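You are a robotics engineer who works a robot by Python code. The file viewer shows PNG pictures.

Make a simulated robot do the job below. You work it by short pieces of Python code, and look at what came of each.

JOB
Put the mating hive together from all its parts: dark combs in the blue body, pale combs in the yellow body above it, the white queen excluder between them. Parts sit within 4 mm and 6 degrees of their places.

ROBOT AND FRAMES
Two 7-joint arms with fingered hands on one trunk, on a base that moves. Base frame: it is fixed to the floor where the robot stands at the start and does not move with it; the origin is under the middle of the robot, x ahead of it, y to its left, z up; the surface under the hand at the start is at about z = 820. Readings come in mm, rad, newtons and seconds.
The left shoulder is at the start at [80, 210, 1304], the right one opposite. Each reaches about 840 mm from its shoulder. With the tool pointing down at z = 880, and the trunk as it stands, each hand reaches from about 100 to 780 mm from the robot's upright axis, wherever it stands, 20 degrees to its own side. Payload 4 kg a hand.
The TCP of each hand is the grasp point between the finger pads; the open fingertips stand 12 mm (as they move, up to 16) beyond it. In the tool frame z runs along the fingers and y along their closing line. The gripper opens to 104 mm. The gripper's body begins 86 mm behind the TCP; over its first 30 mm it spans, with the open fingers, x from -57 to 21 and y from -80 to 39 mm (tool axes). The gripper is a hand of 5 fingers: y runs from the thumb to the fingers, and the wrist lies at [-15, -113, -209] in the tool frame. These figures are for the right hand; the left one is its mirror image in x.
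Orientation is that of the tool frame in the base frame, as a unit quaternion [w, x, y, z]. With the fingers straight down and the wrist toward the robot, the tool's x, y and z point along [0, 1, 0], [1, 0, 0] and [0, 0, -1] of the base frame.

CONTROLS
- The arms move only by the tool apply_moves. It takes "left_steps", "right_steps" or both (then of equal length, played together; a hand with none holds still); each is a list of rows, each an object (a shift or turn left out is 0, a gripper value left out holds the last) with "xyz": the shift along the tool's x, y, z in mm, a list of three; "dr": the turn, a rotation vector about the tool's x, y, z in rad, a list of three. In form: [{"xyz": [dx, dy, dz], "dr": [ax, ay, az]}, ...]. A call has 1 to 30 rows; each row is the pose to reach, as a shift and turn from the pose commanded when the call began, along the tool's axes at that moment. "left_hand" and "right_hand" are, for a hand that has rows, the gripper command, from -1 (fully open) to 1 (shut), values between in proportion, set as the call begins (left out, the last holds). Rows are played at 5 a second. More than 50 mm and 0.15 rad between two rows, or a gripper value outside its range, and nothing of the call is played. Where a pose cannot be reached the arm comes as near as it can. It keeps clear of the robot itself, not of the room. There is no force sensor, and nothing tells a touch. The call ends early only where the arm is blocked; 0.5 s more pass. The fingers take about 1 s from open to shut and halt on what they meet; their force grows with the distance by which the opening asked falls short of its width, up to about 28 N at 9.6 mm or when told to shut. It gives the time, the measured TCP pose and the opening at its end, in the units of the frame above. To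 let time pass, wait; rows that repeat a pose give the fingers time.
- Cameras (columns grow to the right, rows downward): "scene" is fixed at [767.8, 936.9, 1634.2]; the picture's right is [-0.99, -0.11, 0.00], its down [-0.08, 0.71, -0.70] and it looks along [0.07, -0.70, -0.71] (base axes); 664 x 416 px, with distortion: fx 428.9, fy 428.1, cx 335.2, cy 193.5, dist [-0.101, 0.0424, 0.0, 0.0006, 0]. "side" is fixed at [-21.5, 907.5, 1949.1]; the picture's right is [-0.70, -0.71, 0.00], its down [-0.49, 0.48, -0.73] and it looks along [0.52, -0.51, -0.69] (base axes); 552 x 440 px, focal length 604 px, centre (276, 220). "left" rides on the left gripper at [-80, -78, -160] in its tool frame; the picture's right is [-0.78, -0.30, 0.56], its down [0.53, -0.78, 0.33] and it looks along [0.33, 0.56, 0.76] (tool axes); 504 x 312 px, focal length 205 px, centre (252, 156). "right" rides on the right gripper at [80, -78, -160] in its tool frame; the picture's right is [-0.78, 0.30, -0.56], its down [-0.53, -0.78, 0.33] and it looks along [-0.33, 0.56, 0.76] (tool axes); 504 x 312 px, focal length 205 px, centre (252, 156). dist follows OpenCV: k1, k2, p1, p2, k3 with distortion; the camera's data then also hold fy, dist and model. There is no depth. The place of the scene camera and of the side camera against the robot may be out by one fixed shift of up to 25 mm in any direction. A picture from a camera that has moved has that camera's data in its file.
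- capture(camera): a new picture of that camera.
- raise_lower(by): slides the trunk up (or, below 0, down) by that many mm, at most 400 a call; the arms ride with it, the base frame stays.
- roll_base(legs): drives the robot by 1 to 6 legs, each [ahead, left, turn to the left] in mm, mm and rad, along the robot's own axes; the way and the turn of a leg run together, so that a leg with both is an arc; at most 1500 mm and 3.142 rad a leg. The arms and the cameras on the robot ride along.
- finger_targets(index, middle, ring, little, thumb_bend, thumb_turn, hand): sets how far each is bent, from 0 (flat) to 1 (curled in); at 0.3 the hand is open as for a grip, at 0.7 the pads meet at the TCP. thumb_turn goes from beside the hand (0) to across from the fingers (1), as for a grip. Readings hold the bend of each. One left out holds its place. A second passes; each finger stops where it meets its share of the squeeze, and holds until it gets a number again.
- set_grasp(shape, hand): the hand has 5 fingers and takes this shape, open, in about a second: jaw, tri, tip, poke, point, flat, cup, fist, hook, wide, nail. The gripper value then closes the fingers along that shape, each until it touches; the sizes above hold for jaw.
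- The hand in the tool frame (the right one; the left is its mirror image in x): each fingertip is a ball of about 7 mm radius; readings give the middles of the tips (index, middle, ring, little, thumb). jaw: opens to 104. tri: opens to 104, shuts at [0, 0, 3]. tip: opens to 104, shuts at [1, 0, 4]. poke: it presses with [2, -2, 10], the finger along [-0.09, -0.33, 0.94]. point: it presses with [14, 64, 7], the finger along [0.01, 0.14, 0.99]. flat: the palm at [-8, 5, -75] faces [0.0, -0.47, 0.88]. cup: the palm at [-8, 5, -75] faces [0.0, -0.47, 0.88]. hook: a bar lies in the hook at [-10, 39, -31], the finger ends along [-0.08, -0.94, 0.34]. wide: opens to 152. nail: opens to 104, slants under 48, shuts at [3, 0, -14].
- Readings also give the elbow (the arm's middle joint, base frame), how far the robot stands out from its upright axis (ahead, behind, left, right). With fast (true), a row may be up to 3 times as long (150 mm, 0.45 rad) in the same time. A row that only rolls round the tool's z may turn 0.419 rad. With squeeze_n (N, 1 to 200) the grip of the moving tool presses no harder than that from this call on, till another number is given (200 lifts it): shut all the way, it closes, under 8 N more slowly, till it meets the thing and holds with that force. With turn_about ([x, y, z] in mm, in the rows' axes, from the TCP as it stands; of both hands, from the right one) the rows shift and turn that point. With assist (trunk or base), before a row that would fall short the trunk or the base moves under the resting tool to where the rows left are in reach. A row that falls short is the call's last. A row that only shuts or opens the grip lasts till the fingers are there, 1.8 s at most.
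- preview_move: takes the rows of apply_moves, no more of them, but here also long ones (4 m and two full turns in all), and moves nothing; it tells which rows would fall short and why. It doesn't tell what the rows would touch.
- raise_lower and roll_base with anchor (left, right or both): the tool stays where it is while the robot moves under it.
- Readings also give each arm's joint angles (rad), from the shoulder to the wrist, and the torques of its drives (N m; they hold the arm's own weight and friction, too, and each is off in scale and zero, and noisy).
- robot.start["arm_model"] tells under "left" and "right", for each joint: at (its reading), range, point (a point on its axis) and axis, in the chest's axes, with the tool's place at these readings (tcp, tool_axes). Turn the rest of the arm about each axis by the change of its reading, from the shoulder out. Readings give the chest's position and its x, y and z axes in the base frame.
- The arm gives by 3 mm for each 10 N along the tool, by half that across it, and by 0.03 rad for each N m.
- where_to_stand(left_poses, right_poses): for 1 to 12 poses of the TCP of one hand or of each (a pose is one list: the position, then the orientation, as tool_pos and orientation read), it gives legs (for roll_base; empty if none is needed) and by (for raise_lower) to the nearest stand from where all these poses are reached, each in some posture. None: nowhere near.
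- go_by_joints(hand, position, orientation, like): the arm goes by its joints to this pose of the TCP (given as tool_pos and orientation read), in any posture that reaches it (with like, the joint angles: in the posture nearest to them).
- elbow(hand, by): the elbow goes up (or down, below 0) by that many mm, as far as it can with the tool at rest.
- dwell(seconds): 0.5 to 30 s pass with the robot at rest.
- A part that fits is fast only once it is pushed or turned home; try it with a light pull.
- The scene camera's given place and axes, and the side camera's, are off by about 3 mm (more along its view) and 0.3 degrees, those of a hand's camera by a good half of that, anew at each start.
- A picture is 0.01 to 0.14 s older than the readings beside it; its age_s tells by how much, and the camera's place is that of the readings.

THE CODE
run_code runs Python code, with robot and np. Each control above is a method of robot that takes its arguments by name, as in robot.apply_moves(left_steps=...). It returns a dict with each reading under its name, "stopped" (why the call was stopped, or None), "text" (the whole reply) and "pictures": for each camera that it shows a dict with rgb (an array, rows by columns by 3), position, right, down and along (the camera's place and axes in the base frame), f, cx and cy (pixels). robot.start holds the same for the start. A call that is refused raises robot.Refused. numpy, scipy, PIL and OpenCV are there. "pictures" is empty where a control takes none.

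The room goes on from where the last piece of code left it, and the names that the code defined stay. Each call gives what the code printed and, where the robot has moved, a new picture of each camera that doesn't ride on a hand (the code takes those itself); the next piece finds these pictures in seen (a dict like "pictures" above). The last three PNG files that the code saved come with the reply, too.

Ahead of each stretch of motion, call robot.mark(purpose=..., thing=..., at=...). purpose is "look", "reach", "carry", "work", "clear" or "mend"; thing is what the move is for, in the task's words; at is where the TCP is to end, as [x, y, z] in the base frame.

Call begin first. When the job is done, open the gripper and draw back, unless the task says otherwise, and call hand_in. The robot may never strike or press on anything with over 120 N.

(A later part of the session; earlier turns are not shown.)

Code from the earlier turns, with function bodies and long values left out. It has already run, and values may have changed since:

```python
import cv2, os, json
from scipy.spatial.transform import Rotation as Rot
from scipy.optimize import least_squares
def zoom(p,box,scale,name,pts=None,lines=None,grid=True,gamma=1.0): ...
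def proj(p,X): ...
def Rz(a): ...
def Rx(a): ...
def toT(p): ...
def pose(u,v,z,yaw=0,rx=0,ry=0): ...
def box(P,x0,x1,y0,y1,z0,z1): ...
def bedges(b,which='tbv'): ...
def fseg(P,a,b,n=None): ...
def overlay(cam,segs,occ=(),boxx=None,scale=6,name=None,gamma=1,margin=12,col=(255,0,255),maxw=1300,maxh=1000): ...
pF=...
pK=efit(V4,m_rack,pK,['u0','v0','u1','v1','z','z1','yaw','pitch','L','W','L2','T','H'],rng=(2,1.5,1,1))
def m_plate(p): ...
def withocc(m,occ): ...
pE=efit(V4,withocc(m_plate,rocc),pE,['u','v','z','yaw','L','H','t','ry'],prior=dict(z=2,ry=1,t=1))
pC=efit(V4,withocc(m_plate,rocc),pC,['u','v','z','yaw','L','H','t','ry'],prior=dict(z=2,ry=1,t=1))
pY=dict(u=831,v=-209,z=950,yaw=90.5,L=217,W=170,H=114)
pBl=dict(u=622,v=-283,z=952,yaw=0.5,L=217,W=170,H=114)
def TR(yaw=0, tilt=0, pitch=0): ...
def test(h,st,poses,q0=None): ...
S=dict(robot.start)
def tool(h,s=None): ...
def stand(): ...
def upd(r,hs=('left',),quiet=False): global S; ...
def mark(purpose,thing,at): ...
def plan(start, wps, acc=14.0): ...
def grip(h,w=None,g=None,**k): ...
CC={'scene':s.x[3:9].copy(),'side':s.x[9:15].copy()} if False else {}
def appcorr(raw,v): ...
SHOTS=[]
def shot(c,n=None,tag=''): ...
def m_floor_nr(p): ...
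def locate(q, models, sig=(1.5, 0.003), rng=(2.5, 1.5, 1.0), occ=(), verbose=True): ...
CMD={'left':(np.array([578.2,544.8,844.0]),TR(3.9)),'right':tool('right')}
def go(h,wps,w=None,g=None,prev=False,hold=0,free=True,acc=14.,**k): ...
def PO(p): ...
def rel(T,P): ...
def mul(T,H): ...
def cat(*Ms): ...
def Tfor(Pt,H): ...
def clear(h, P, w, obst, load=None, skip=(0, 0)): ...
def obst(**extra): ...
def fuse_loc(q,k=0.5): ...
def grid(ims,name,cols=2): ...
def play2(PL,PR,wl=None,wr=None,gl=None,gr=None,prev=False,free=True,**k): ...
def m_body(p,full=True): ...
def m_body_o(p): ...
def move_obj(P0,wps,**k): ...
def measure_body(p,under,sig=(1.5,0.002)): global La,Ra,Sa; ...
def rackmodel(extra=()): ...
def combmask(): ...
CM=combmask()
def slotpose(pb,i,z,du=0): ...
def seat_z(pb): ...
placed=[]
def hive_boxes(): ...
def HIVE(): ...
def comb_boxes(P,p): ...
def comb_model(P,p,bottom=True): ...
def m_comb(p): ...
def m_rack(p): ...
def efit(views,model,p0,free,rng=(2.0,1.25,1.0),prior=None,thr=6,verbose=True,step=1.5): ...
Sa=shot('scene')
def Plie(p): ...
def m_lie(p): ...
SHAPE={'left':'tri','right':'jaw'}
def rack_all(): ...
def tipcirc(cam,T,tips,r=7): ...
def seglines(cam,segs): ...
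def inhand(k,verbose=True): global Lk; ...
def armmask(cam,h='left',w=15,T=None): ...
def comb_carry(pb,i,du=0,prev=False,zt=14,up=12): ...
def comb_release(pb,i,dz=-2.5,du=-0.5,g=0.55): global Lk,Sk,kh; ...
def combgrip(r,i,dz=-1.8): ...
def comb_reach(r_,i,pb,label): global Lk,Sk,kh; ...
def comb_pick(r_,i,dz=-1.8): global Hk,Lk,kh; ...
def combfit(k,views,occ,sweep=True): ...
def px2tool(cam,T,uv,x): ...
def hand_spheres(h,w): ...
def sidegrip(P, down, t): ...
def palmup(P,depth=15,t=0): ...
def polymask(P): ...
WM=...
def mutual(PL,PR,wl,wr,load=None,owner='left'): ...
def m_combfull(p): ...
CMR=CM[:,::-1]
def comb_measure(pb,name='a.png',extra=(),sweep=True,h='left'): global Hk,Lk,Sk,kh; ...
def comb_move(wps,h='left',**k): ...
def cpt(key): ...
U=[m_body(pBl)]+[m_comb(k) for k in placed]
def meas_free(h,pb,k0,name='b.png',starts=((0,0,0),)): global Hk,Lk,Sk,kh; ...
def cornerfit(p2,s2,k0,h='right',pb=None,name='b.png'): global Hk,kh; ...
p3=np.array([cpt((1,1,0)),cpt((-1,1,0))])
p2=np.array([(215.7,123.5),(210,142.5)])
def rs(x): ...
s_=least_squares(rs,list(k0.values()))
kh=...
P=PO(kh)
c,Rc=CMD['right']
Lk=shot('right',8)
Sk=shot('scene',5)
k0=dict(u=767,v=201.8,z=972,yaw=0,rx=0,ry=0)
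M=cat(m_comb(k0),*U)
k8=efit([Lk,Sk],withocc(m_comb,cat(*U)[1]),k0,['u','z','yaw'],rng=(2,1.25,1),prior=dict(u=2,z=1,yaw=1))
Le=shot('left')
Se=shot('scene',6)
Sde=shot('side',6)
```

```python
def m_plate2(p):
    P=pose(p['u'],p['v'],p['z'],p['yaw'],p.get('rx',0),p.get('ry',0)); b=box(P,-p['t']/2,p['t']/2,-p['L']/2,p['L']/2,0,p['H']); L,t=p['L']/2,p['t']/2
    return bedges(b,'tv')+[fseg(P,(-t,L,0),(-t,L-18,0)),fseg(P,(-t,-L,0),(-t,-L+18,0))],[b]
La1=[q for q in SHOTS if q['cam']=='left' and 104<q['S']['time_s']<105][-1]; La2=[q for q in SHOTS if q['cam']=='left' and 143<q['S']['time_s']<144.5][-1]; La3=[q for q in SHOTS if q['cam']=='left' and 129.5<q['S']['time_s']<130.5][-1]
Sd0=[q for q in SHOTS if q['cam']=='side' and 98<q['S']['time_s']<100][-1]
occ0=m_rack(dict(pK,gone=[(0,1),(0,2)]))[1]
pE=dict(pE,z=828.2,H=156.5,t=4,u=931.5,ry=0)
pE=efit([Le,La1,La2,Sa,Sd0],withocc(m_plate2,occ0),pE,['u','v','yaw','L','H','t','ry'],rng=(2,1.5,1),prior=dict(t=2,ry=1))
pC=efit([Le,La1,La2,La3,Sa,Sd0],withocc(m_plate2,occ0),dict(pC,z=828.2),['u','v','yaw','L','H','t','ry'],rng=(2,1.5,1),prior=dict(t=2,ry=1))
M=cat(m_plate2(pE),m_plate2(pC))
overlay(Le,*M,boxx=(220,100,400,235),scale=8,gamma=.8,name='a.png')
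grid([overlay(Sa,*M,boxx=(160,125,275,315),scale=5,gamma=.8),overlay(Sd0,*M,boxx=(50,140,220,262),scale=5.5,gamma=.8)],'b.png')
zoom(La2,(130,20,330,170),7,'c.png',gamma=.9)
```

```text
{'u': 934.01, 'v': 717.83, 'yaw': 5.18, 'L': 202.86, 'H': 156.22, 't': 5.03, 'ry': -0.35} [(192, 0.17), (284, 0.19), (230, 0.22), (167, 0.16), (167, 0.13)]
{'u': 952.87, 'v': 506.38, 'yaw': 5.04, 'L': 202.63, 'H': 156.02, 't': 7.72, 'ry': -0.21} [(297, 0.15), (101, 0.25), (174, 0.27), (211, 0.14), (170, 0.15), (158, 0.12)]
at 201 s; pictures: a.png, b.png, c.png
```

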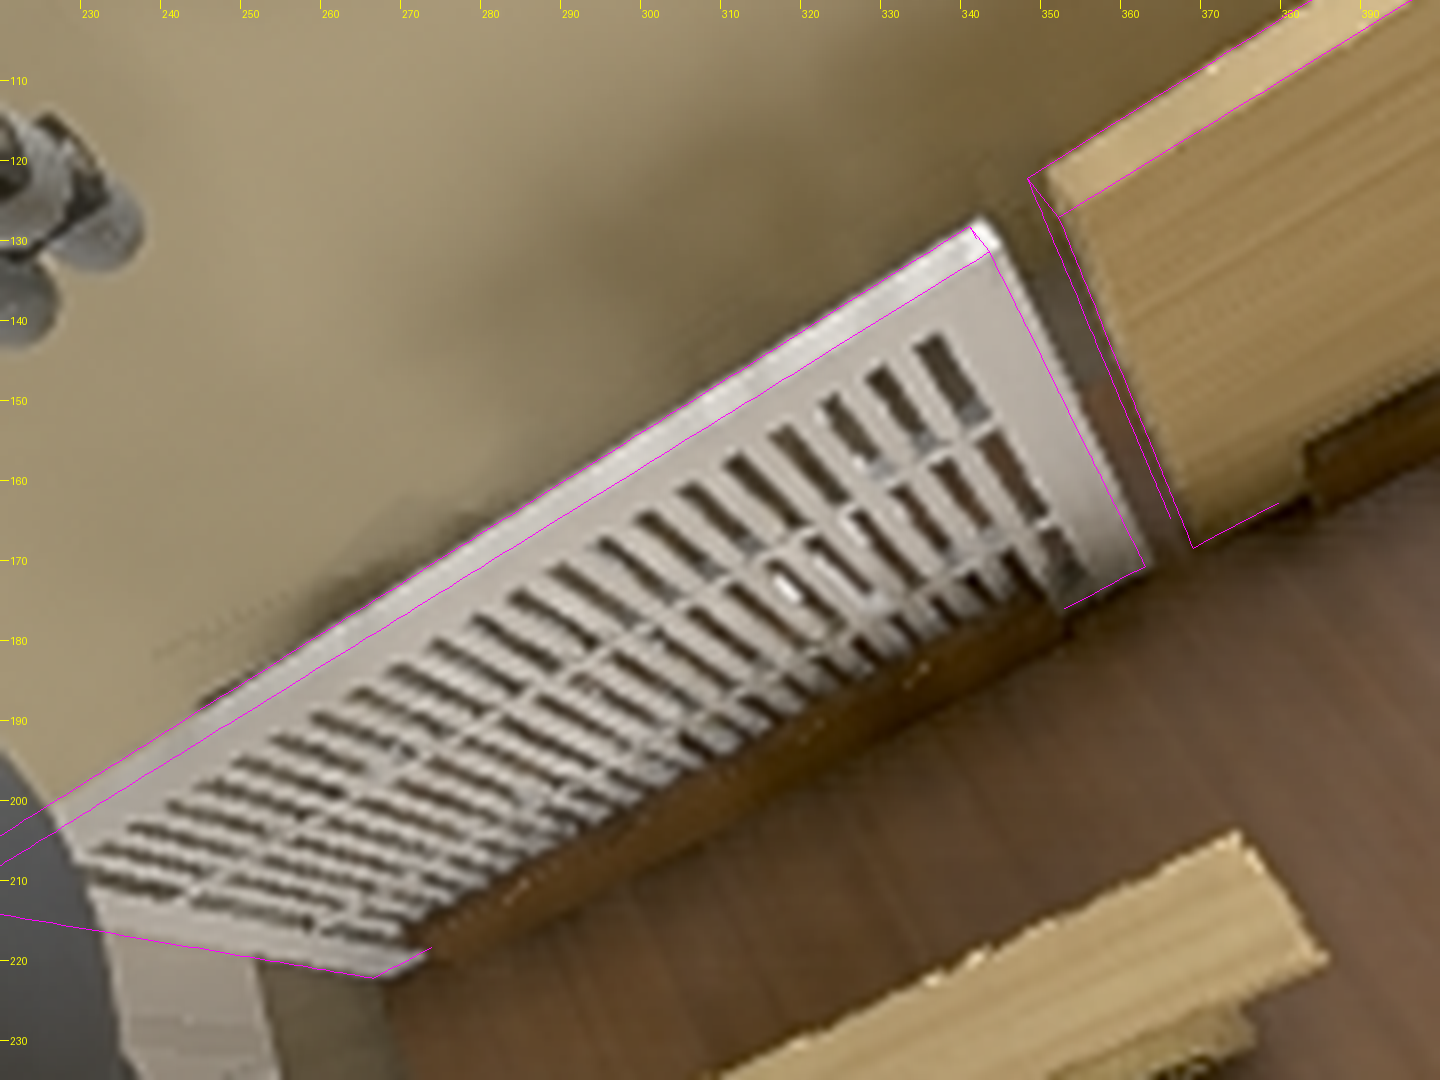

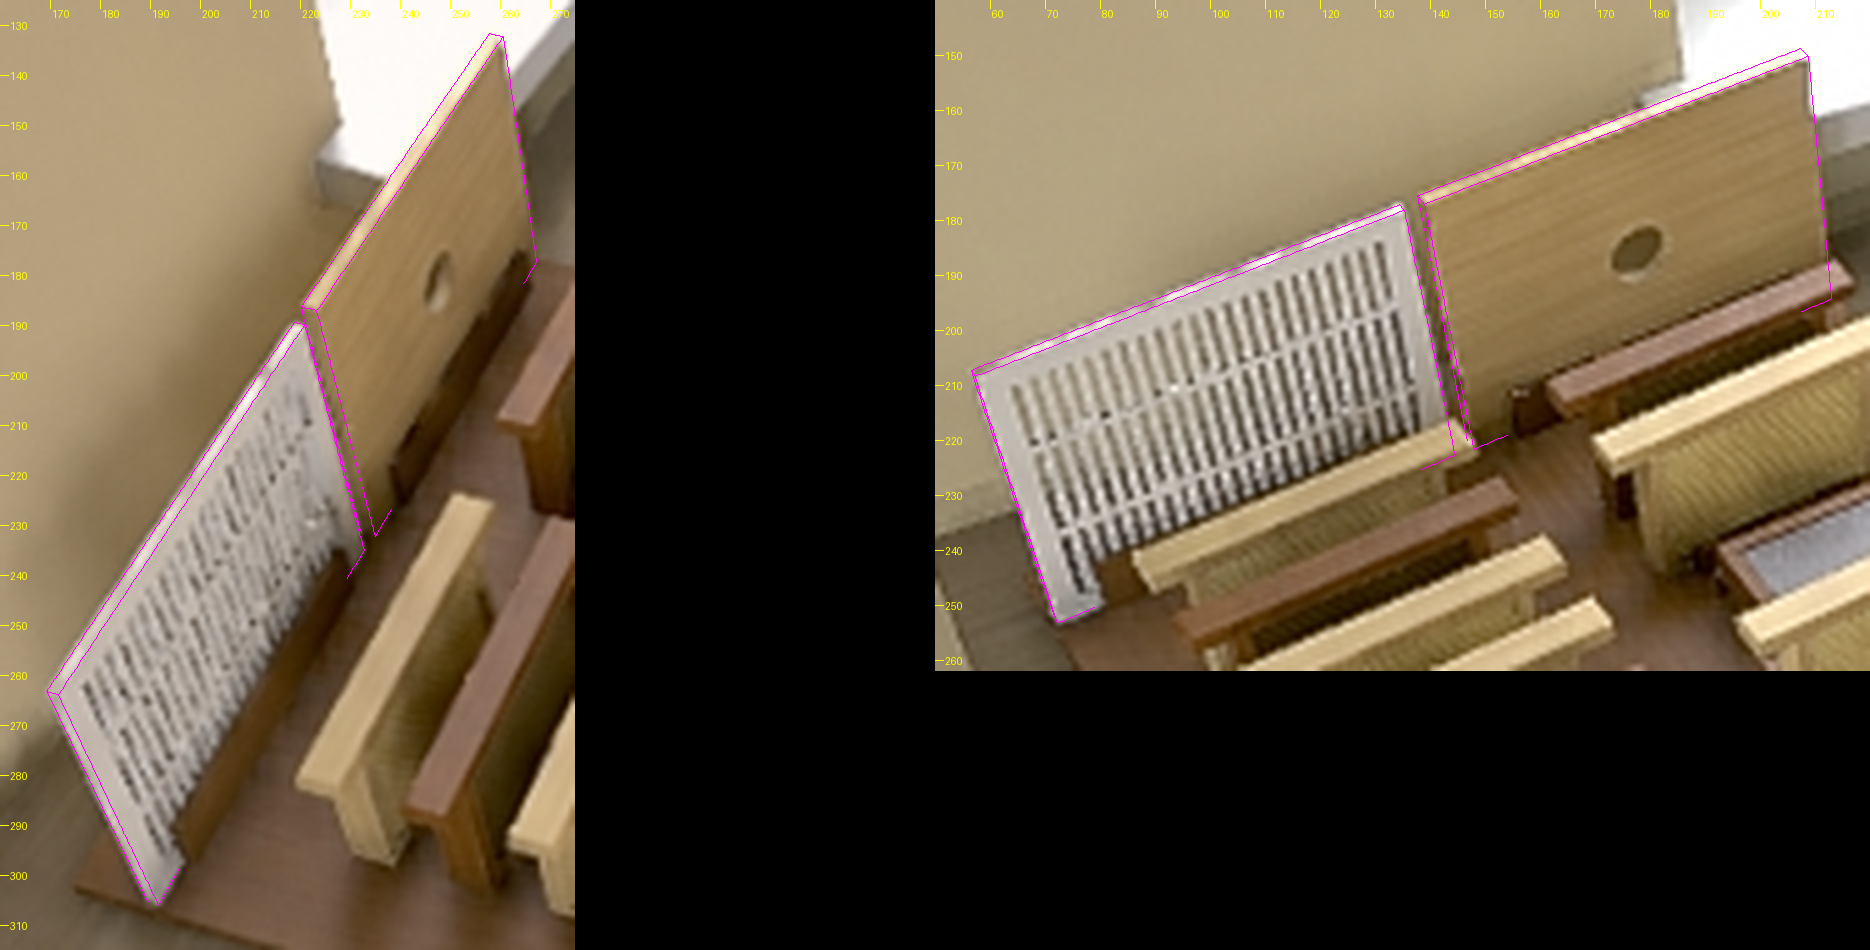

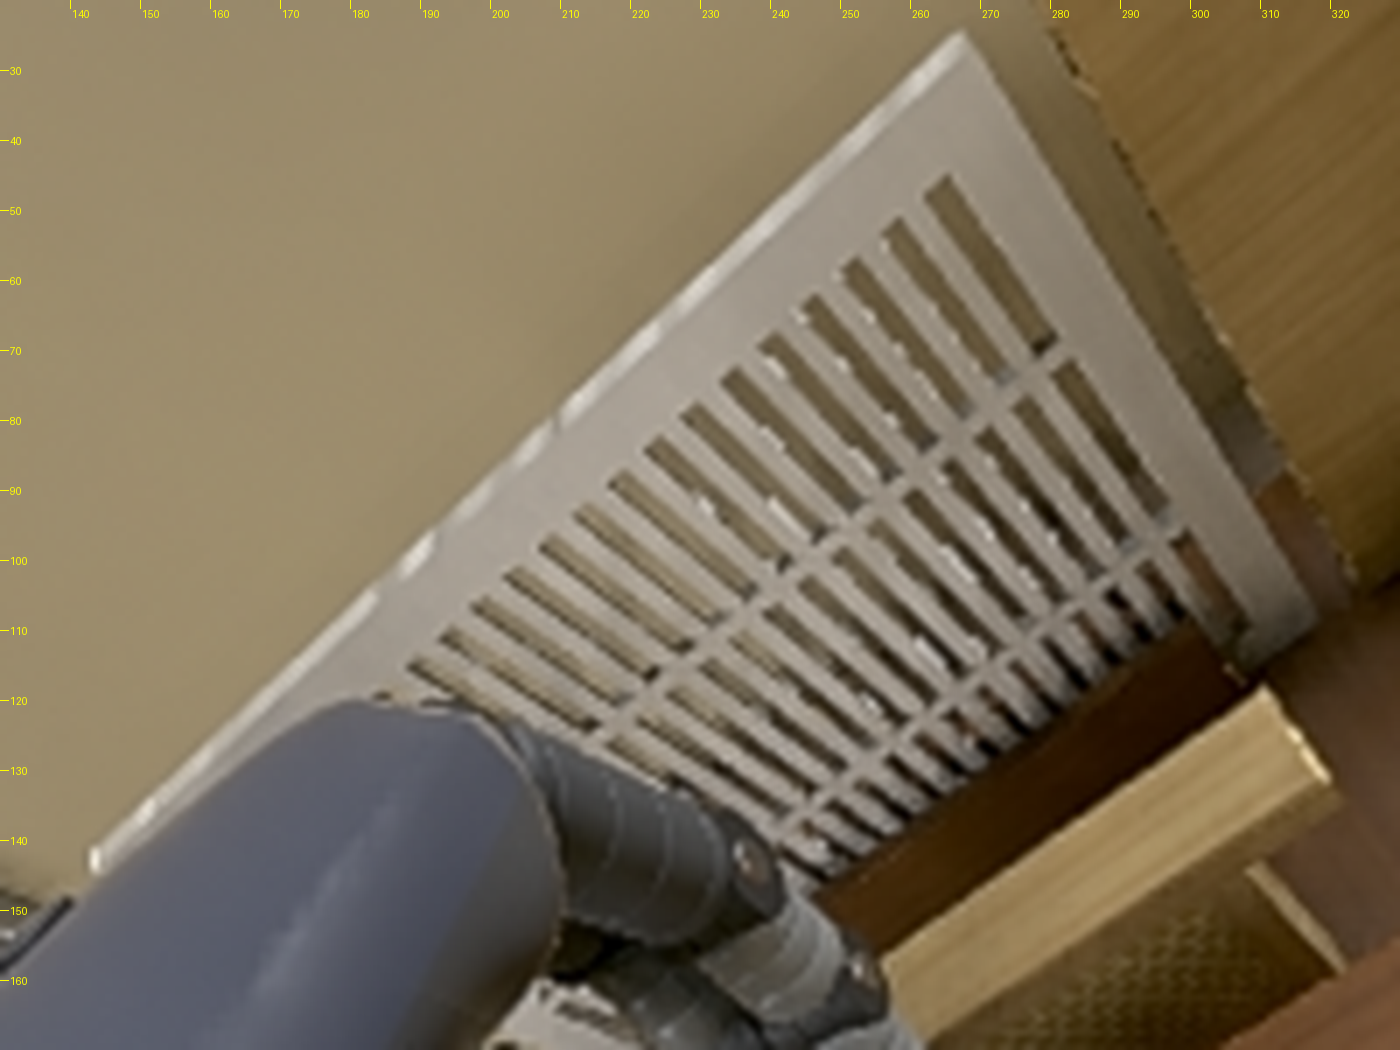

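```python
def camat(h,T):
    q=[q for q in SHOTS if q['cam']==h][-1]; T0=tool(h,q['S']); b=appcorr(q['raw'],CC[h]); D=T[1]@T0[1].T
    o=dict(b); o['position']=T[0]+D@(b['position']-T0[0])
    for k_ in('right','down','along'): o[k_]=D@b[k_]
    return o
cor=np.array([(837+a,202+b,988) for a,b in[(-108,-85),(-108,85),(108,85),(108,-85)]])
for T in[((590,70,1080),TR(0,-20)),((620,60,1060),TR(0,0)),((640,50,1060),TR(0,-10)),((650,40,1050),TR(10,0))]:
    cm=camat('right',(np.array(T[0],float),T[1])); print(T[0],cm['position'],proj(cm,cor).round().tolist())
# plate frame: origin at the middle of the gripped edge, same axes as the tool (z into the plate, y toward the fingers)
RP=np.c_[[-1.,0,0],[0,0,-1.],[0,-1.,0]]
def flat(u,v,z,al,yaw=0): return (np.array([u,v,z],float),Rz(np.radians(yaw))@Rx(np.radians(al))@RP)
print(flat(0,0,0,20)[1][:,2])
test('left',stand(),{'pick':((934,718,978),TR(5)),'up':((915,716,1100),TR(5)),'30':flat(837,320,1075,30),'flat':flat(837,305,993,6),'push':flat(837,300,962,15)},np.array(S['left_joint angles']))
```

```text
(590, 70, 1080) [ 516.5  197.  1201.7] [[209.0, 93.0], [91.0, -49.0], [194.0, -81.0], [254.0, 27.0]]
(620, 60, 1060) [ 546.5  137.7 1217.8] [[211.0, 116.0], [81.0, 23.0], [178.0, -31.0], [256.0, 42.0]]
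(640, 50, 1060) [ 566.5  154.  1201.9] [[194.0, 111.0], [36.0, -24.0], [168.0, -68.0], [248.0, 33.0]]
(650, 40, 1050) [ 564.1  103.8 1207.8] [[205.0, 119.0], [86.0, 9.0], [201.0, -21.0], [269.0, 55.0]]
[ 0.  -0.9 -0.3]
pick       err 0.0 0.000 d 563 q [1.05, 1.1, -0.5, 0.59, 0.59, -1.0, -0.25] elbow [ 532.   642.8 1152.2] wrist [ 819.7  723.  1187.3]
up         err 0.0 0.000 d 533 q [1.1, 1.2, -0.45, 0.83, 0.56, -1.32, -0.16] elbow [ 536.7  660.  1178.9] wrist [ 800.7  721.  1309.3]
30         err 0.0 0.000 d 507 q [0.84, 1.3, -1.16, 1.0, 1.46, -1.54, 2.14] elbow [ 580.8  612.7 1215.6] wrist [ 822.1  444.5 1277.9]
flat       err 0.0 0.000 d 534 q [0.85, 0.97, -0.96, 0.83, 1.55, -1.34, 1.74] elbow [ 537.   597.  1124.2] wrist [ 822.1  501.2 1127.7]
push       err 0.0 0.000 d 535 q [0.81, 0.99, -1.03, 0.82, 1.44, -1.31, 1.81] elbow [ 545.   589.5 1130. ] wrist [ 822.1  472.8 1125.7]
at 201 s; pictures: none, as the robot has not moved
```

```python
r=robot.set_grasp(shape='tri',hand='left'); upd(r); SHAPE['left']='tri'; fuse_loc(Le,0.5)
topE=pE['z']+pE['H']; d=Rz(np.radians(pE['yaw']))@[1,0,0]; yv=Rz(np.radians(pE['yaw']))@[0,1,0]
GE=(np.array([pE['u'],pE['v'],topE-6])+d*0.3-yv*1.5,TR(pE['yaw']-0.5))
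cr,Rr=CMD['right']
wl=[(GE[0]+[0,0,48],GE[1],12,22),(*GE,10)]
wr=[(cr+[2,0,70],Rr,22,35),(np.array([615,70,1070.]),TR(-10,0),40)]
PLp=plan(CMD['left'],wl); PRp=plan(CMD['right'],wr); print(len(PLp),len(PRp)); clear('right',PRp,24,obst(**HIVE()),skip=(1,0))
mark('reach','white queen excluder',GE[0]); r=play2(PLp,PRp,gl=0.58,squeeze_n=14); print(S['left_fingertips'],S['left_joint torques'])
Le=shot('left'); Le['mask']=CM; Se=shot('scene',4); Re=shot('right',6); Re['mask']=CMR
locate(Le,[m_rack(pK),m_plate2(pC),m_floor_nr(pF),m_body(pBl)],occ=m_plate2(pE)[1]+hive_boxes())
e2=efit([Le],m_plate2,pE,['u','v','yaw'],rng=(2,1.25,1)); print(rel(Le['tool'],(np.array([e2['u'],e2['v'],topE]),np.eye(3)))[0])
locate(Re,[m_body(pBl),m_floor_nr(pF)]+[m_comb(k) for k in placed],rng=(3,2,1,1))
grid([overlay(Le,*m_plate2(e2),boxx=(170,70,400,290),scale=4,gamma=.8),overlay(Re,*cat(m_body(pBl),*[m_comb(k) for k in placed]),boxx=(70,0,310,180),scale=4,gamma=.8)],'a.png')
```

```text
t=201.7 left [ 892.2  711.5 1042.8] ypr [4.83, -0.1, -0.23] w 100.8 elbow [ 497.4  680.7 1143.5] chest z 1303.4
9 10
10 rows; clearance: {('blue', 'hand'): (10.8, 1), ('combs', 'hand'): (25.1, 1)}
t=204.8 left [936.  716.  977.7] ypr [4.83, 0.26, 0.22] w 20.4 elbow [ 525.7  654.7 1153.8] chest z 1303.4
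t=204.8 right [ 613.3   69.8 1076.4] ypr [-9.78, -0.29, -0.18] w 22.8 elbow [ 288.3    9.8 1076.5] chest z 1303.4
[[-8.4, 18.0, 3.4], [8.4, 17.8, 4.0], [24.6, -7.4, -56.4], [36.8, -8.2, -61.9], [0.1, -17.4, 3.1]] [0.2, 15.89, 2.88, 6.91, 0.09, 0.76, -0.03]
located tool [936.  715.6 981.1] [4.75, 0.26, 0.43] read [936.  716.  977.7] [4.83, 0.26, 0.22] n 509 med 0.09
{'u': 934.69, 'v': 715.57, 'yaw': 5.16} [(210, 0.13)]
[ 0.1 -1.3 -3.3]
located tool [ 615.2   69.5 1077.5] [-9.69, -0.19, -0.07] read [ 613.3   69.8 1076.4] [-9.78, -0.29, -0.18] n 1502 med 0.26
at 205 s; pictures: scene, side, a.png
```

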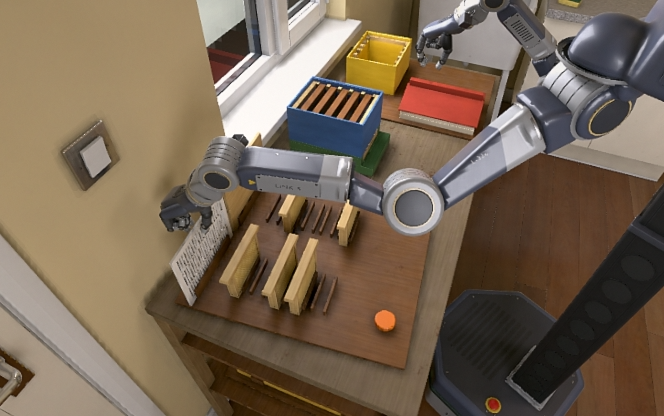

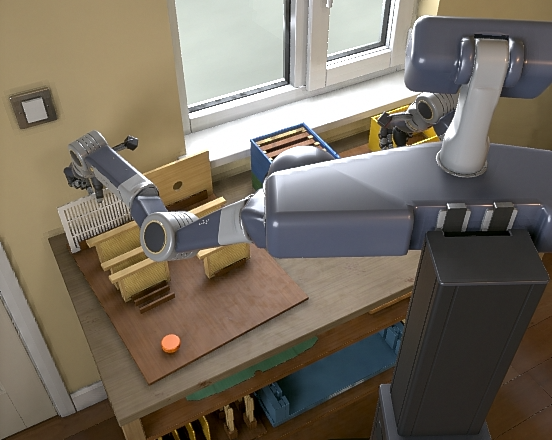

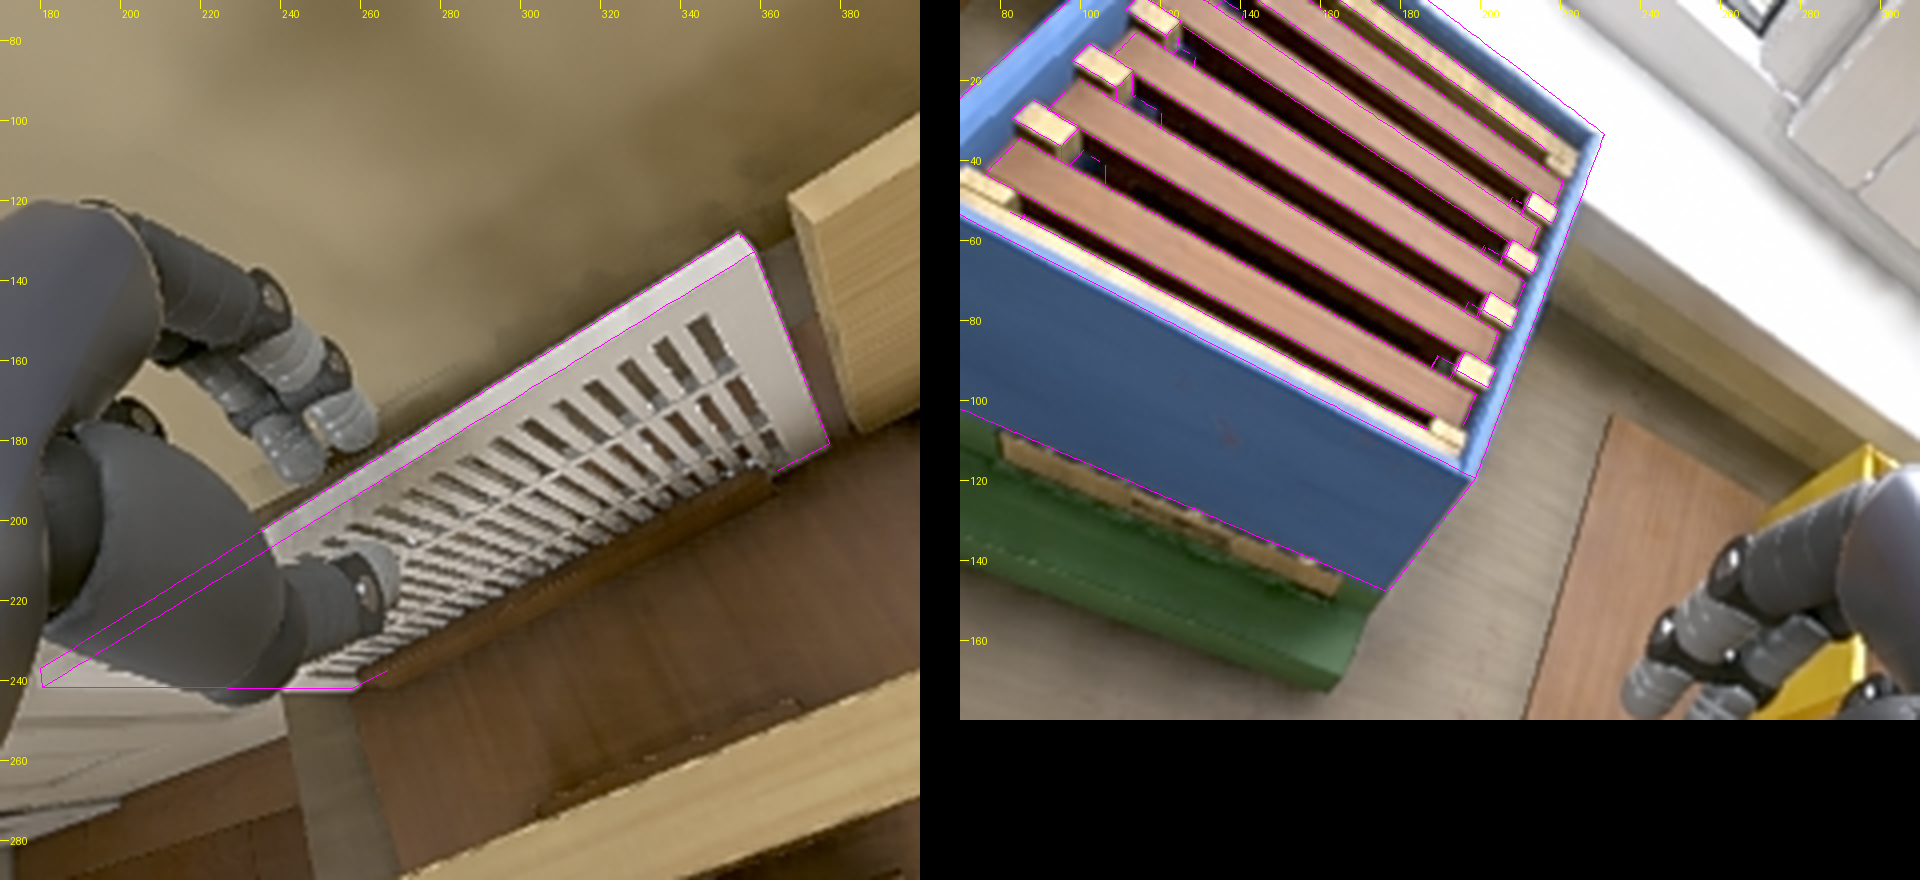

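```python
r=grip('left',g=1.0,squeeze_n=14); tq0=np.array(S['left_joint torques'])
mark('carry','white queen excluder',[837,305,993]); c,Rc=CMD['left']
r=go('left',[(c+[0,0,42],Rc,10)],free=False); print(S['left_fingertips'],S['left_joint torques'],tq0)
# plate pose: origin at the middle of the gripped edge; z into the plate, y toward the fingers, x along the edge
def PP(q): return (np.array([q['u'],q['v'],q['z']]),q['R0']@Rot.from_rotvec(np.radians([q['a'],q['b'],q['c']])).as_matrix())
def mkq(P,dims): return dict(u=P[0][0],v=P[0][1],z=P[0][2],R0=P[1],a=0.,b=0.,c=0.,dims=dims)
def pbox(P,dims): return box(P,-dims[0]/2,dims[0]/2,-dims[2]/2,dims[2]/2,0,dims[1])
def m_pl(q):
    b=pbox(PP(q),q['dims']); return bedges(b,'tvb'),[b]
DE=(202.9,156.2,5.0); DC=(202.6,156.0,7.7)
He=(np.array([0.5,-0.8,-4.5]),Rz(np.radians(-0.3)))
Le=shot('left'); Le['mask']=CM; Se=shot('scene',4); Sde=shot('side',4)
q=mkq(mul(tool('left'),He),DE); locate(Le,[m_rack(pK),m_plate2(pC),m_floor_nr(pF),m_body(pBl)],occ=m_pl(q)[1]+hive_boxes())
q=mkq(mul(Le['tool'],He),DE)
for c_ in(Se,Sde): c_['mask']=armmask(c_,'left',8)
q=efit([Le,Se,Sde],withocc(m_pl,m_rack(pK)[1]+m_plate2(pC)[1]),q,['u','v','z','a','b','c'],rng=(3,2,1.25,1),prior=dict(u=3,v=3,z=3,a=3,b=2,c=3))
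He=rel(Le['tool'],PP(q)); print(He[0],np.degrees(Rot.from_matrix(He[1]).as_rotvec()))
grid([overlay(Le,*m_pl(q),boxx=(170,70,400,290),scale=3.6,gamma=.8),overlay(Sde,*m_pl(q),gamma=.8,maxw=900,maxh=800)],'a.png')
```

```text
t=206.3 left [936.  716.1 977.4] ypr [4.83, 0.26, 0.22] w 2.2 elbow [ 524.3  654.7 1153.4] chest z 1303.4
[[-8.2, 6.1, 3.5], [9.1, 5.7, 3.0], [24.9, -7.1, -60.2], [36.3, -8.3, -65.7], [0.1, -9.3, 1.4]]
t=207.7 left [ 934.7  716.  1020.5] ypr [4.83, 0.19, 0.31] w 1.2 elbow [ 531.   661.5 1166. ] chest z 1303.4
[[-8.8, 6.5, 4.8], [9.1, 5.7, 3.0], [24.9, -5.0, -64.5], [36.8, -4.5, -70.8], [0.1, -9.3, 1.4]] [-0.1, 16.84, 3.12, 6.44, 0.16, 0.89, 0.01] [ 0.2 15.9  2.8  7.4  0.1  0.8  0. ]
located tool [ 935.9  717.5 1020.8] [4.89, 0.09, 0.33] read [ 934.7  716.  1020.5] [4.83, 0.19, 0.31] n 535 med 0.12
{'u': 934.25, 'v': 717.42, 'z': 1026.77, 'a': 2.91, 'b': 0.44, 'c': 1.67} [(284, 0.07), (151, 0.11), (186, 0.19)]
[ 0.1 -1.7 -6. ] [2.9 0.4 1.4]
at 208 s; pictures: scene, side, a.png
```

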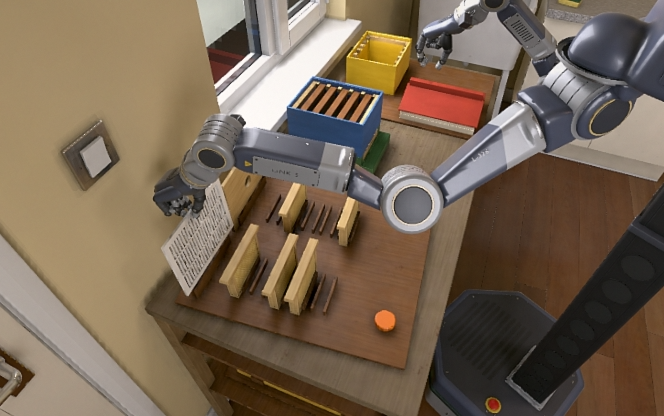

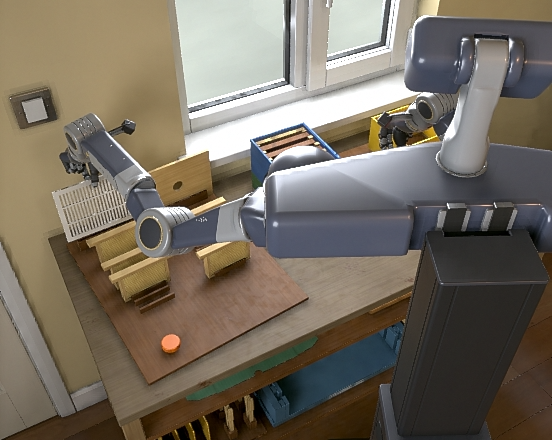

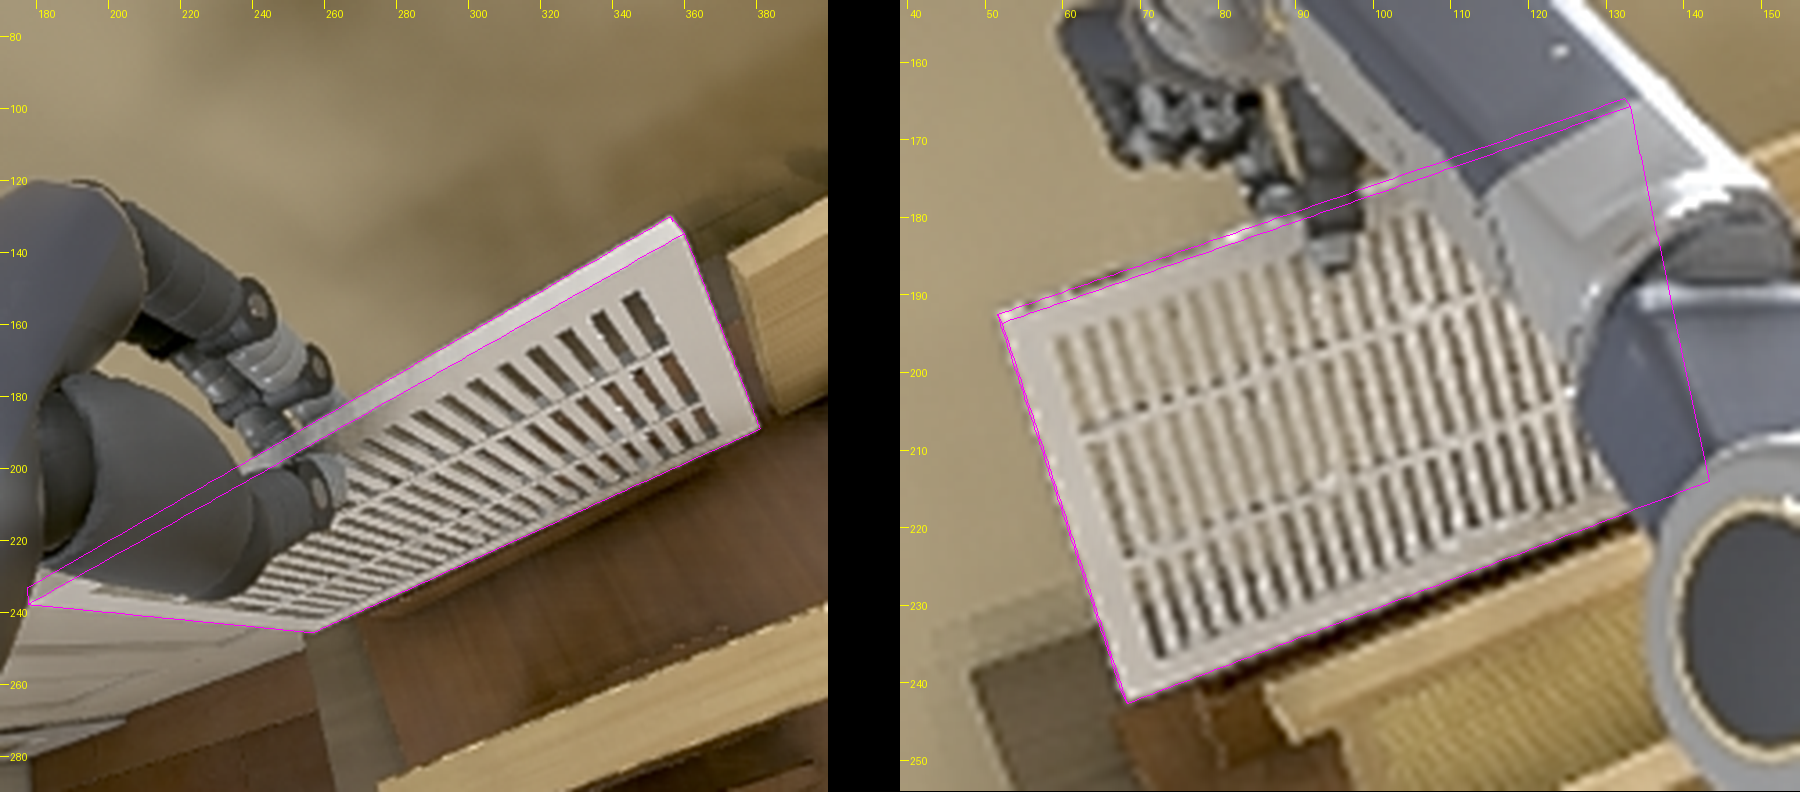

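```python
def farpose(u,vf,zf,al,dims,yaw=0):
    # plate pose from the middle of its far edge (mid thickness) and its slope
    R=Rz(np.radians(yaw))@Rx(np.radians(al))@RP; return (np.array([u,vf,zf],float)-R[:,2]*dims[1],R)
def slerp(A,B,f): return A@Rot.from_rotvec(f*Rot.from_matrix(A.T@B).as_rotvec()).as_matrix()
c,Rc=CMD['left']; Hn=(He[0],Rot.from_rotvec(np.radians([0,0.4,1.4])).as_matrix())
T1=Tfor(farpose(837,165,1035,35,DE,-0.1),Hn); print(T1[0])
wp=[(c+[-25,8,100],Rc,30,55),(np.array([850,560,1160.]),slerp(Rc,T1[1],0.45),38,70),(*T1,34)]
Pp=plan(CMD['left'],wp)
for dr in(0,-15):
    clear('left',Pp,5,obst(plates=m_plate2(pC)[1],**HIVE()),load=[pbox((He[0],Rx(np.radians(dr))@Hn[1]),DE)])
mutual(Pp,[CMD['right']]*len(Pp),5,24,[pbox(Hn,DE)]); go('left',wp,prev=True);
test('left',stand(),{str(i):Pp[i] for i in range(0,len(Pp),3)},np.array(S['left_joint angles']))
```

```text
[ 837.3  289.  1119.8]
21 rows; clearance: {('wall', 'hand'): (40.0, 0), ('plates', 'load'): (9.4, 0), ('blue', 'load'): (30.7, 16)}
21 rows; clearance: {('wall', 'hand'): (40.0, 0), ('wall', 'load'): (38.7, 0), ('plates', 'load'): (-1.2, 3.5), ('blue', 'load'): (8.8, 17), ('combs', 'load'): (26.2, 17)}
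hand-hand [519. 516. 514. 508. 497. 486. 478. 471. 460. 446. 431. 415. 395. 376. 358. 341. 325. 305. 282. 267. 261.] other hand-load [603. 594. 583. 567. 547. 530. 510. 482. 454. 429. 405. 383. 362. 337. 306. 267. 227. 189. 156. 135. 128.]
21 rows; every row is in reach
left fingertips at the last pose, as now bent (base frame): [[893.0, 49.0, 1113.0], [875.0, 54.0, 1114.0], [873.0, 106.0, 1162.0], [863.0, 113.0, 1166.0], [882.0, 44.0, 1127.0]]
0          err 0.0 0.000 d 553 q [1.06, 1.15, -0.49, 0.68, 0.58, -1.13, -0.22] elbow [ 536.1  649.8 1165.4] wrist [ 818.4  722.5 1239.2]
3          err 0.0 0.000 d 530 q [1.11, 1.22, -0.47, 0.85, 0.57, -1.37, -0.11] elbow [ 537.2  664.1 1185.2] wrist [ 799.   719.1 1322.4]
6          err 0.0 0.000 d 510 q [1.2, 1.39, -0.94, 0.99, 0.92, -1.51, 0.51] elbow [ 528.4  700.1 1238. ] wrist [ 798.3  656.4 1363.1]
9          err 0.0 0.000 d 500 q [1.2, 1.6, -1.3, 1.05, 1.34, -1.54, 1.03] elbow [ 531.   707.9 1308.3] wrist [ 800.6  598.8 1384.6]
12         err 0.0 0.000 d 500 q [1.08, 1.64, -1.38, 1.04, 1.5, -1.59, 1.43] elbow [ 554.4  680.9 1320.2] wrist [ 811.4  536.8 1380.3]
15         err 0.0 0.000 d 507 q [0.94, 1.61, -1.4, 1.0, 1.59, -1.6, 1.81] elbow [ 579.2  644.9 1311.2] wrist [ 821.4  474.4 1362.8]
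18         err 0.0 0.000 d 514 q [0.79, 1.54, -1.36, 0.96, 1.64, -1.56, 2.16] elbow [ 597.9  605.6 1291.9] wrist [ 824.5  414.  1340.7]
at 208 s; pictures: scene, side
```

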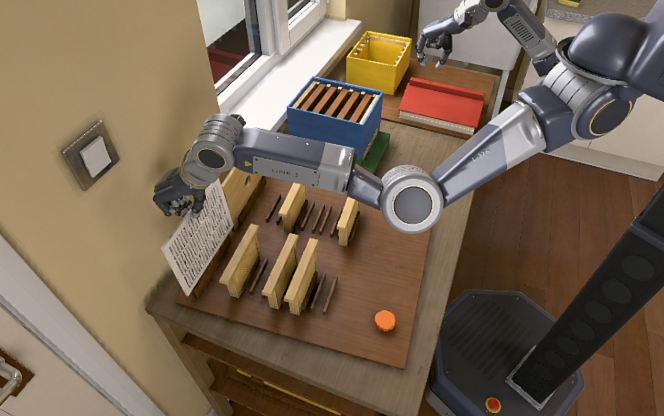

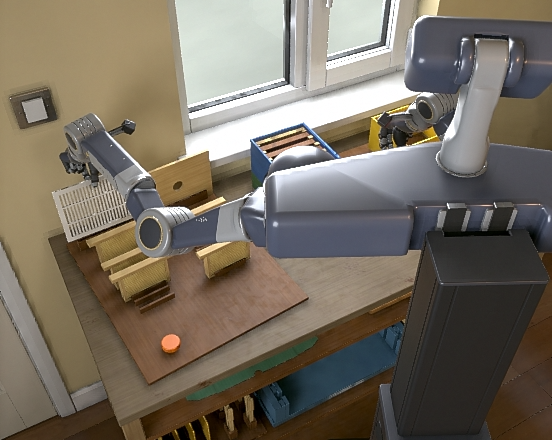

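```python
T1=Tfor(farpose(837,165,1042,35,DE,-0.1),Hn)
wp=[(c+[-8,8,55],Rc,26,25),(c+[-45,8,135],Rc,34,45),(np.array([845,550,1170.]),slerp(Rc,T1[1],0.45),38,70),(*T1,32)]
Pp=plan(CMD['left'],wp)
for dr in(0,-15):
    clear('left',Pp,5,obst(plates=m_plate2(pC)[1],**HIVE()),load=[pbox((He[0],Rx(np.radians(dr))@Hn[1]),DE)],skip=(2,0))
r=go('left',wp,g=1.0,squeeze_n=19); print(S['left_fingertips'],S['left_joint torques'])
Le=shot('left'); Le['mask']=CM; Se=shot('scene',5); Re=shot('right',6); Re['mask']=CMR
q=mkq(mul(tool('left'),Hn),DE); HV=[m_body(pBl)]+[m_comb(k) for k in placed]; M=cat(m_pl(q),*HV)
grid([overlay(Le,*M,boxx=(0,0,504,312),scale=1.9,gamma=.8),overlay(Re,*M,boxx=(0,0,300,186),scale=3.2,gamma=.8),overlay(Se,*M,boxx=(240,10,420,150),scale=4.2,gamma=.8)],'a.png')
```

```text
23 rows; clearance: {('plates', 'load'): (18.8, 2), ('blue', 'load'): (39.1, 18)}
23 rows; clearance: {('plates', 'load'): (17.7, 3.5), ('blue', 'load'): (15.9, 18.5), ('combs', 'load'): (34.0, 19)}
t=213.3 left [ 837.9  288.8 1126.8] ypr [92.35, 55.0, 1.74] w 1.1 elbow [ 594.   504.4 1178.7] chest z 1303.0
[[-8.3, 5.0, 3.6], [9.1, 5.7, 3.0], [25.3, -3.2, -65.1], [36.8, -4.5, -70.8], [0.8, -9.1, 1.2]] [-0.23, 15.22, 2.84, 5.59, 0.26, 0.33, -0.02]
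at 213 s; pictures: scene, side, a.png
```

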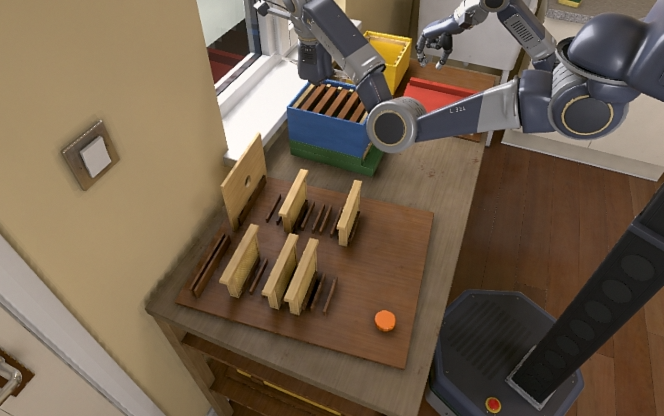

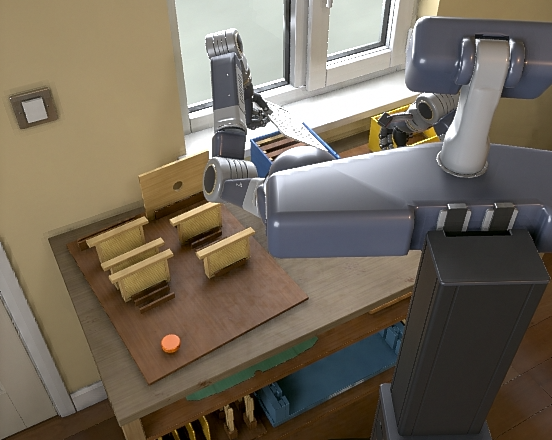

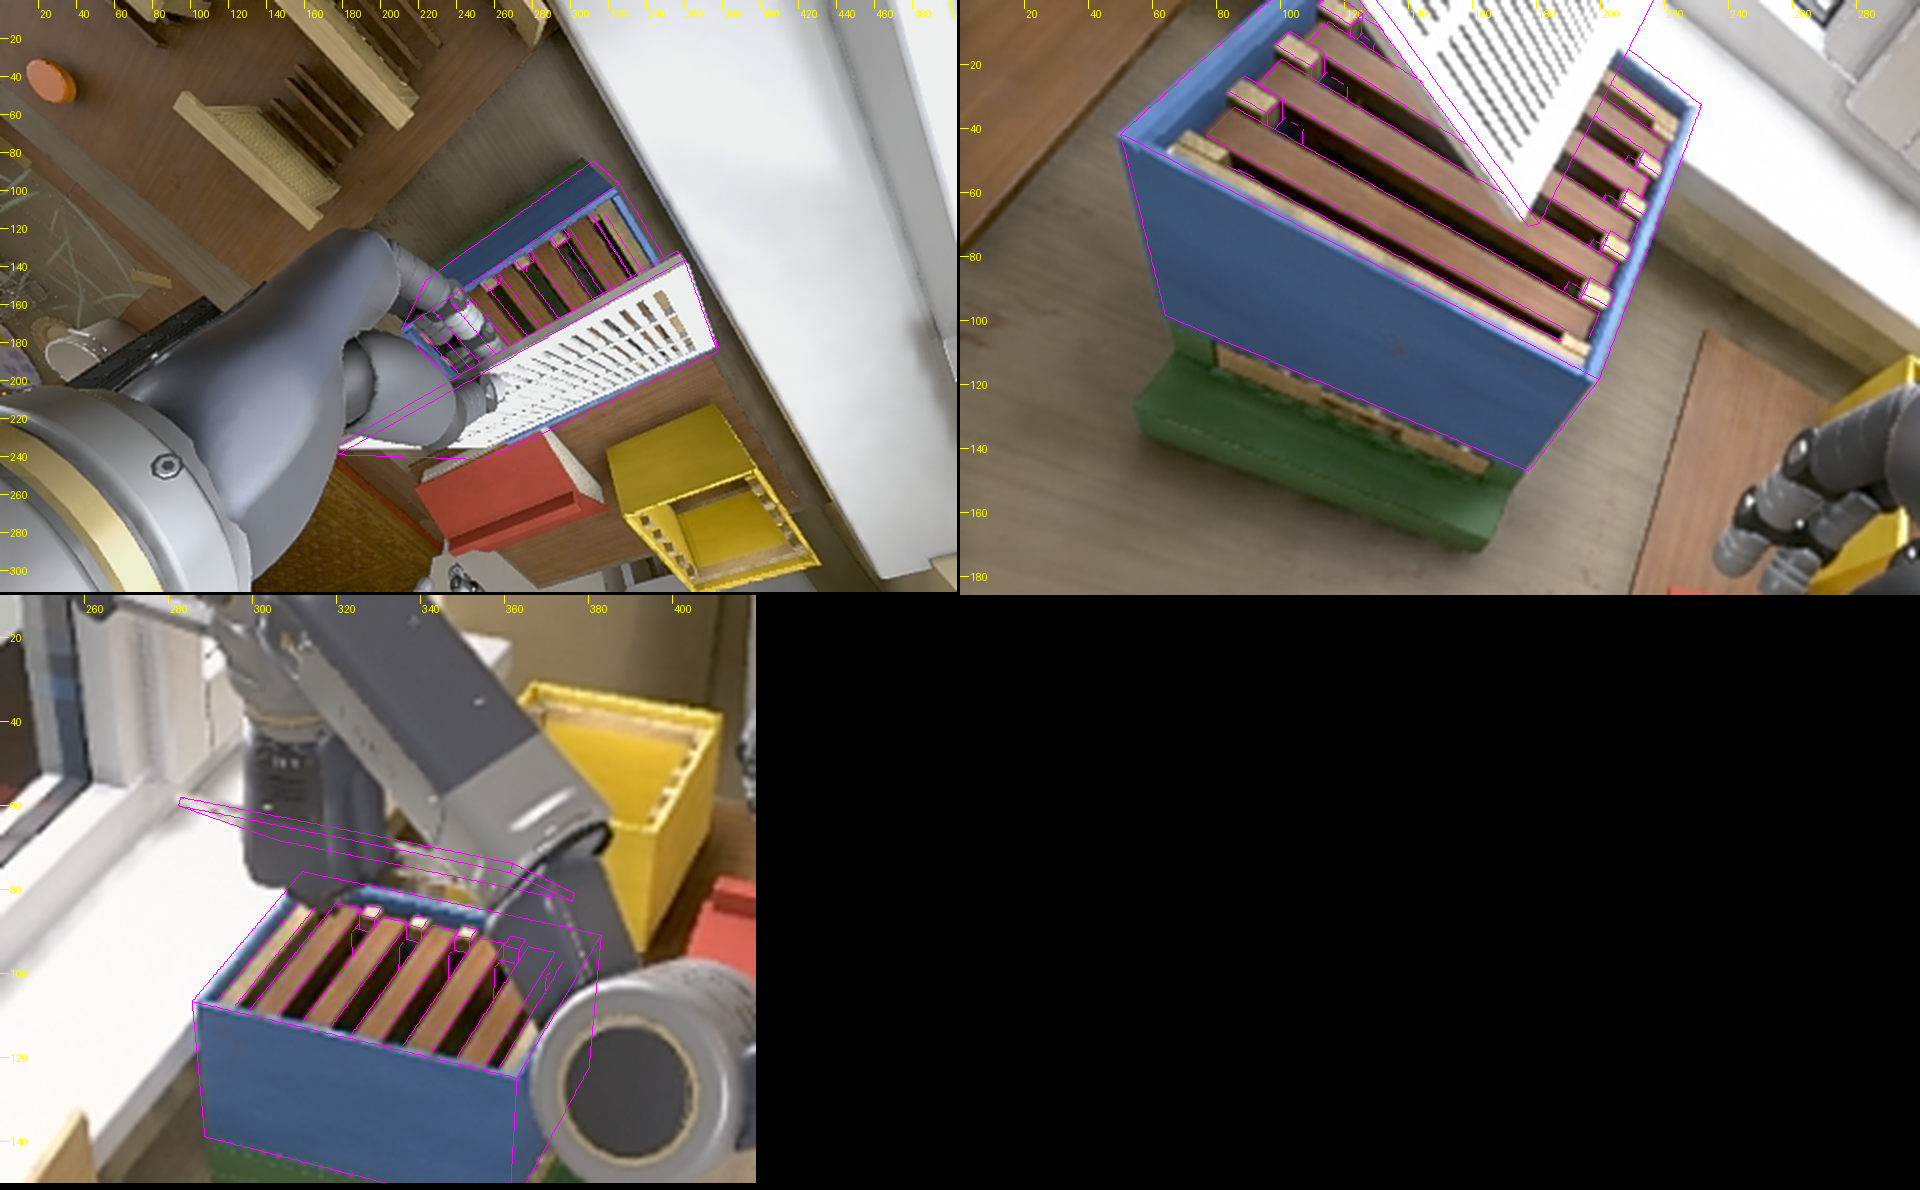

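```python
def plate_measure(HV,dims,H0,name='a.png',extra=(),useR=True,side=True,rng=(3,2,1.25,1),pri=1.0,bxR=(40,0,260,150)):
    global q,He,Le,Re,Se,Sde
    Le=shot('left'); Le['mask']=CM; V=[Le]; q=mkq(mul(tool('left'),H0),dims); hb=cat(*HV)[1]
    locate(Le,HV+list(extra),occ=m_pl(q)[1],rng=(3,2,1,1)); q=mkq(mul(Le['tool'],H0),dims)
    Se=shot('scene',5); Se['mask']=armmask(Se,'left',8)|arm2mask(Se); V.append(Se)
    if useR:
        Re=shot('right',6); Re['mask']=CMR|armmask(Re,'left',8); locate(Re,HV+[m_floor_nr(pF)],occ=m_pl(q)[1],rng=(3,2,1,1)); V.append(Re)
    q=efit(V,withocc(m_pl,hb),q,['u','v','z','a','b','c'],rng=rng,prior=dict(u=2*pri,v=2*pri,z=2*pri,a=3*pri,b=1*pri,c=2*pri))
    P=PP(q); He=rel(Le['tool'],P); print('in hand',He[0],np.degrees(Rot.from_matrix(He[1]).as_rotvec()))
    for n,x in[('far corners (under side)',[(s*dims[0]/2,dims[2]/2,dims[1]) for s in(1,-1)]),('near corners',[(s*dims[0]/2,dims[2]/2,0) for s in(1,-1)])]: print(n,(np.array(x)@P[1].T+P[0]).round(1).tolist())
    print('cmd',CMD['left'][0],'tq',S['left_joint torques'],S['left_fingertips'])
    M=cat(m_pl(q),*HV); ims=[overlay(Le,*M,boxx=(190,70,420,270),scale=4,gamma=.9)]
    if useR: ims.append(overlay(Re,*M,boxx=bxR,scale=4.2,gamma=.9))
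    ims.append(overlay(Se,*M,gamma=.9,maxw=900,maxh=600)); grid(ims,name); return P
def arm2mask(cam,h='left'):
    mk=np.zeros(cam['rgb'].shape[:2],np.uint8); T=tool(h); w=T[0]+T[1]@[15 if h=='left' else -15,-113,-209]; e=toT(S[h+'_elbow'])
    for X in np.linspace(e,w,12):
        uv=proj(cam,X)[0]; cv2.circle(mk,(int(uv[0]),int(uv[1])),int(55*cam['f']/((X-cam['position'])@cam['along'])+2),1,-1)
    return mk>0
Pe=plate_measure(HV,DE,(Hn[0],Rx(np.radians(-2))@Hn[1]),extra=[m_rack(pK),m_body_o(pY)] if False else [m_rack(pK)])
```

```text
located tool [ 840.9  289.5 1128.7] [92.22, 54.87, 1.25] read [ 837.9  288.8 1126.8] [92.35, 55.0, 1.74] n 785 med 0.35
Traceback (most recent call last):
  File "code150", line 20, in <module>
    Pe=plate_measure(HV,DE,(Hn[0],Rx(np.radians(-2))@Hn[1]),extra=[m_rack(pK),m_body_o(pY)] if False else [m_rack(pK)])
  File "code150", line 7, in plate_measure
    Re=shot('right',6); Re['mask']=CMR|armmask(Re,'left',8); locate(Re,HV+[m_floor_nr(pF)],occ=m_pl(q)[1],rng=(3,2,1,1)); V.append(Re)
                                       ~~~~~~~^^^^^^^^^^^^^
  File "code91", line 5, in armmask
    uv=proj(cam,x)[0]; cv2.circle(mk,(int(uv[0]),int(uv[1])),int(r_*cam['f']/((x-cam['position'])@cam['along'])+2),1,-1)
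                       ~~~~~~~~~~^^^^^^^^^^^^^^^^^^^^^^^^^^^^^^^^^^^^^^^^^^^^^^^^^^^^^^^^^^^^^^^^^^^^^^^^^^^^^^^^^^^^^^^
cv2.error: OpenCV(4.12.0) /io/opencv/modules/imgproc/src/drawing.cpp:1912: error: (-215:Assertion failed) radius >= 0 && thickness <= MAX_THICKNESS && 0 <= shift && shift <= XY_SHIFT in function 'circle'
at 213 s; pictures: none, as the robot has not moved
```

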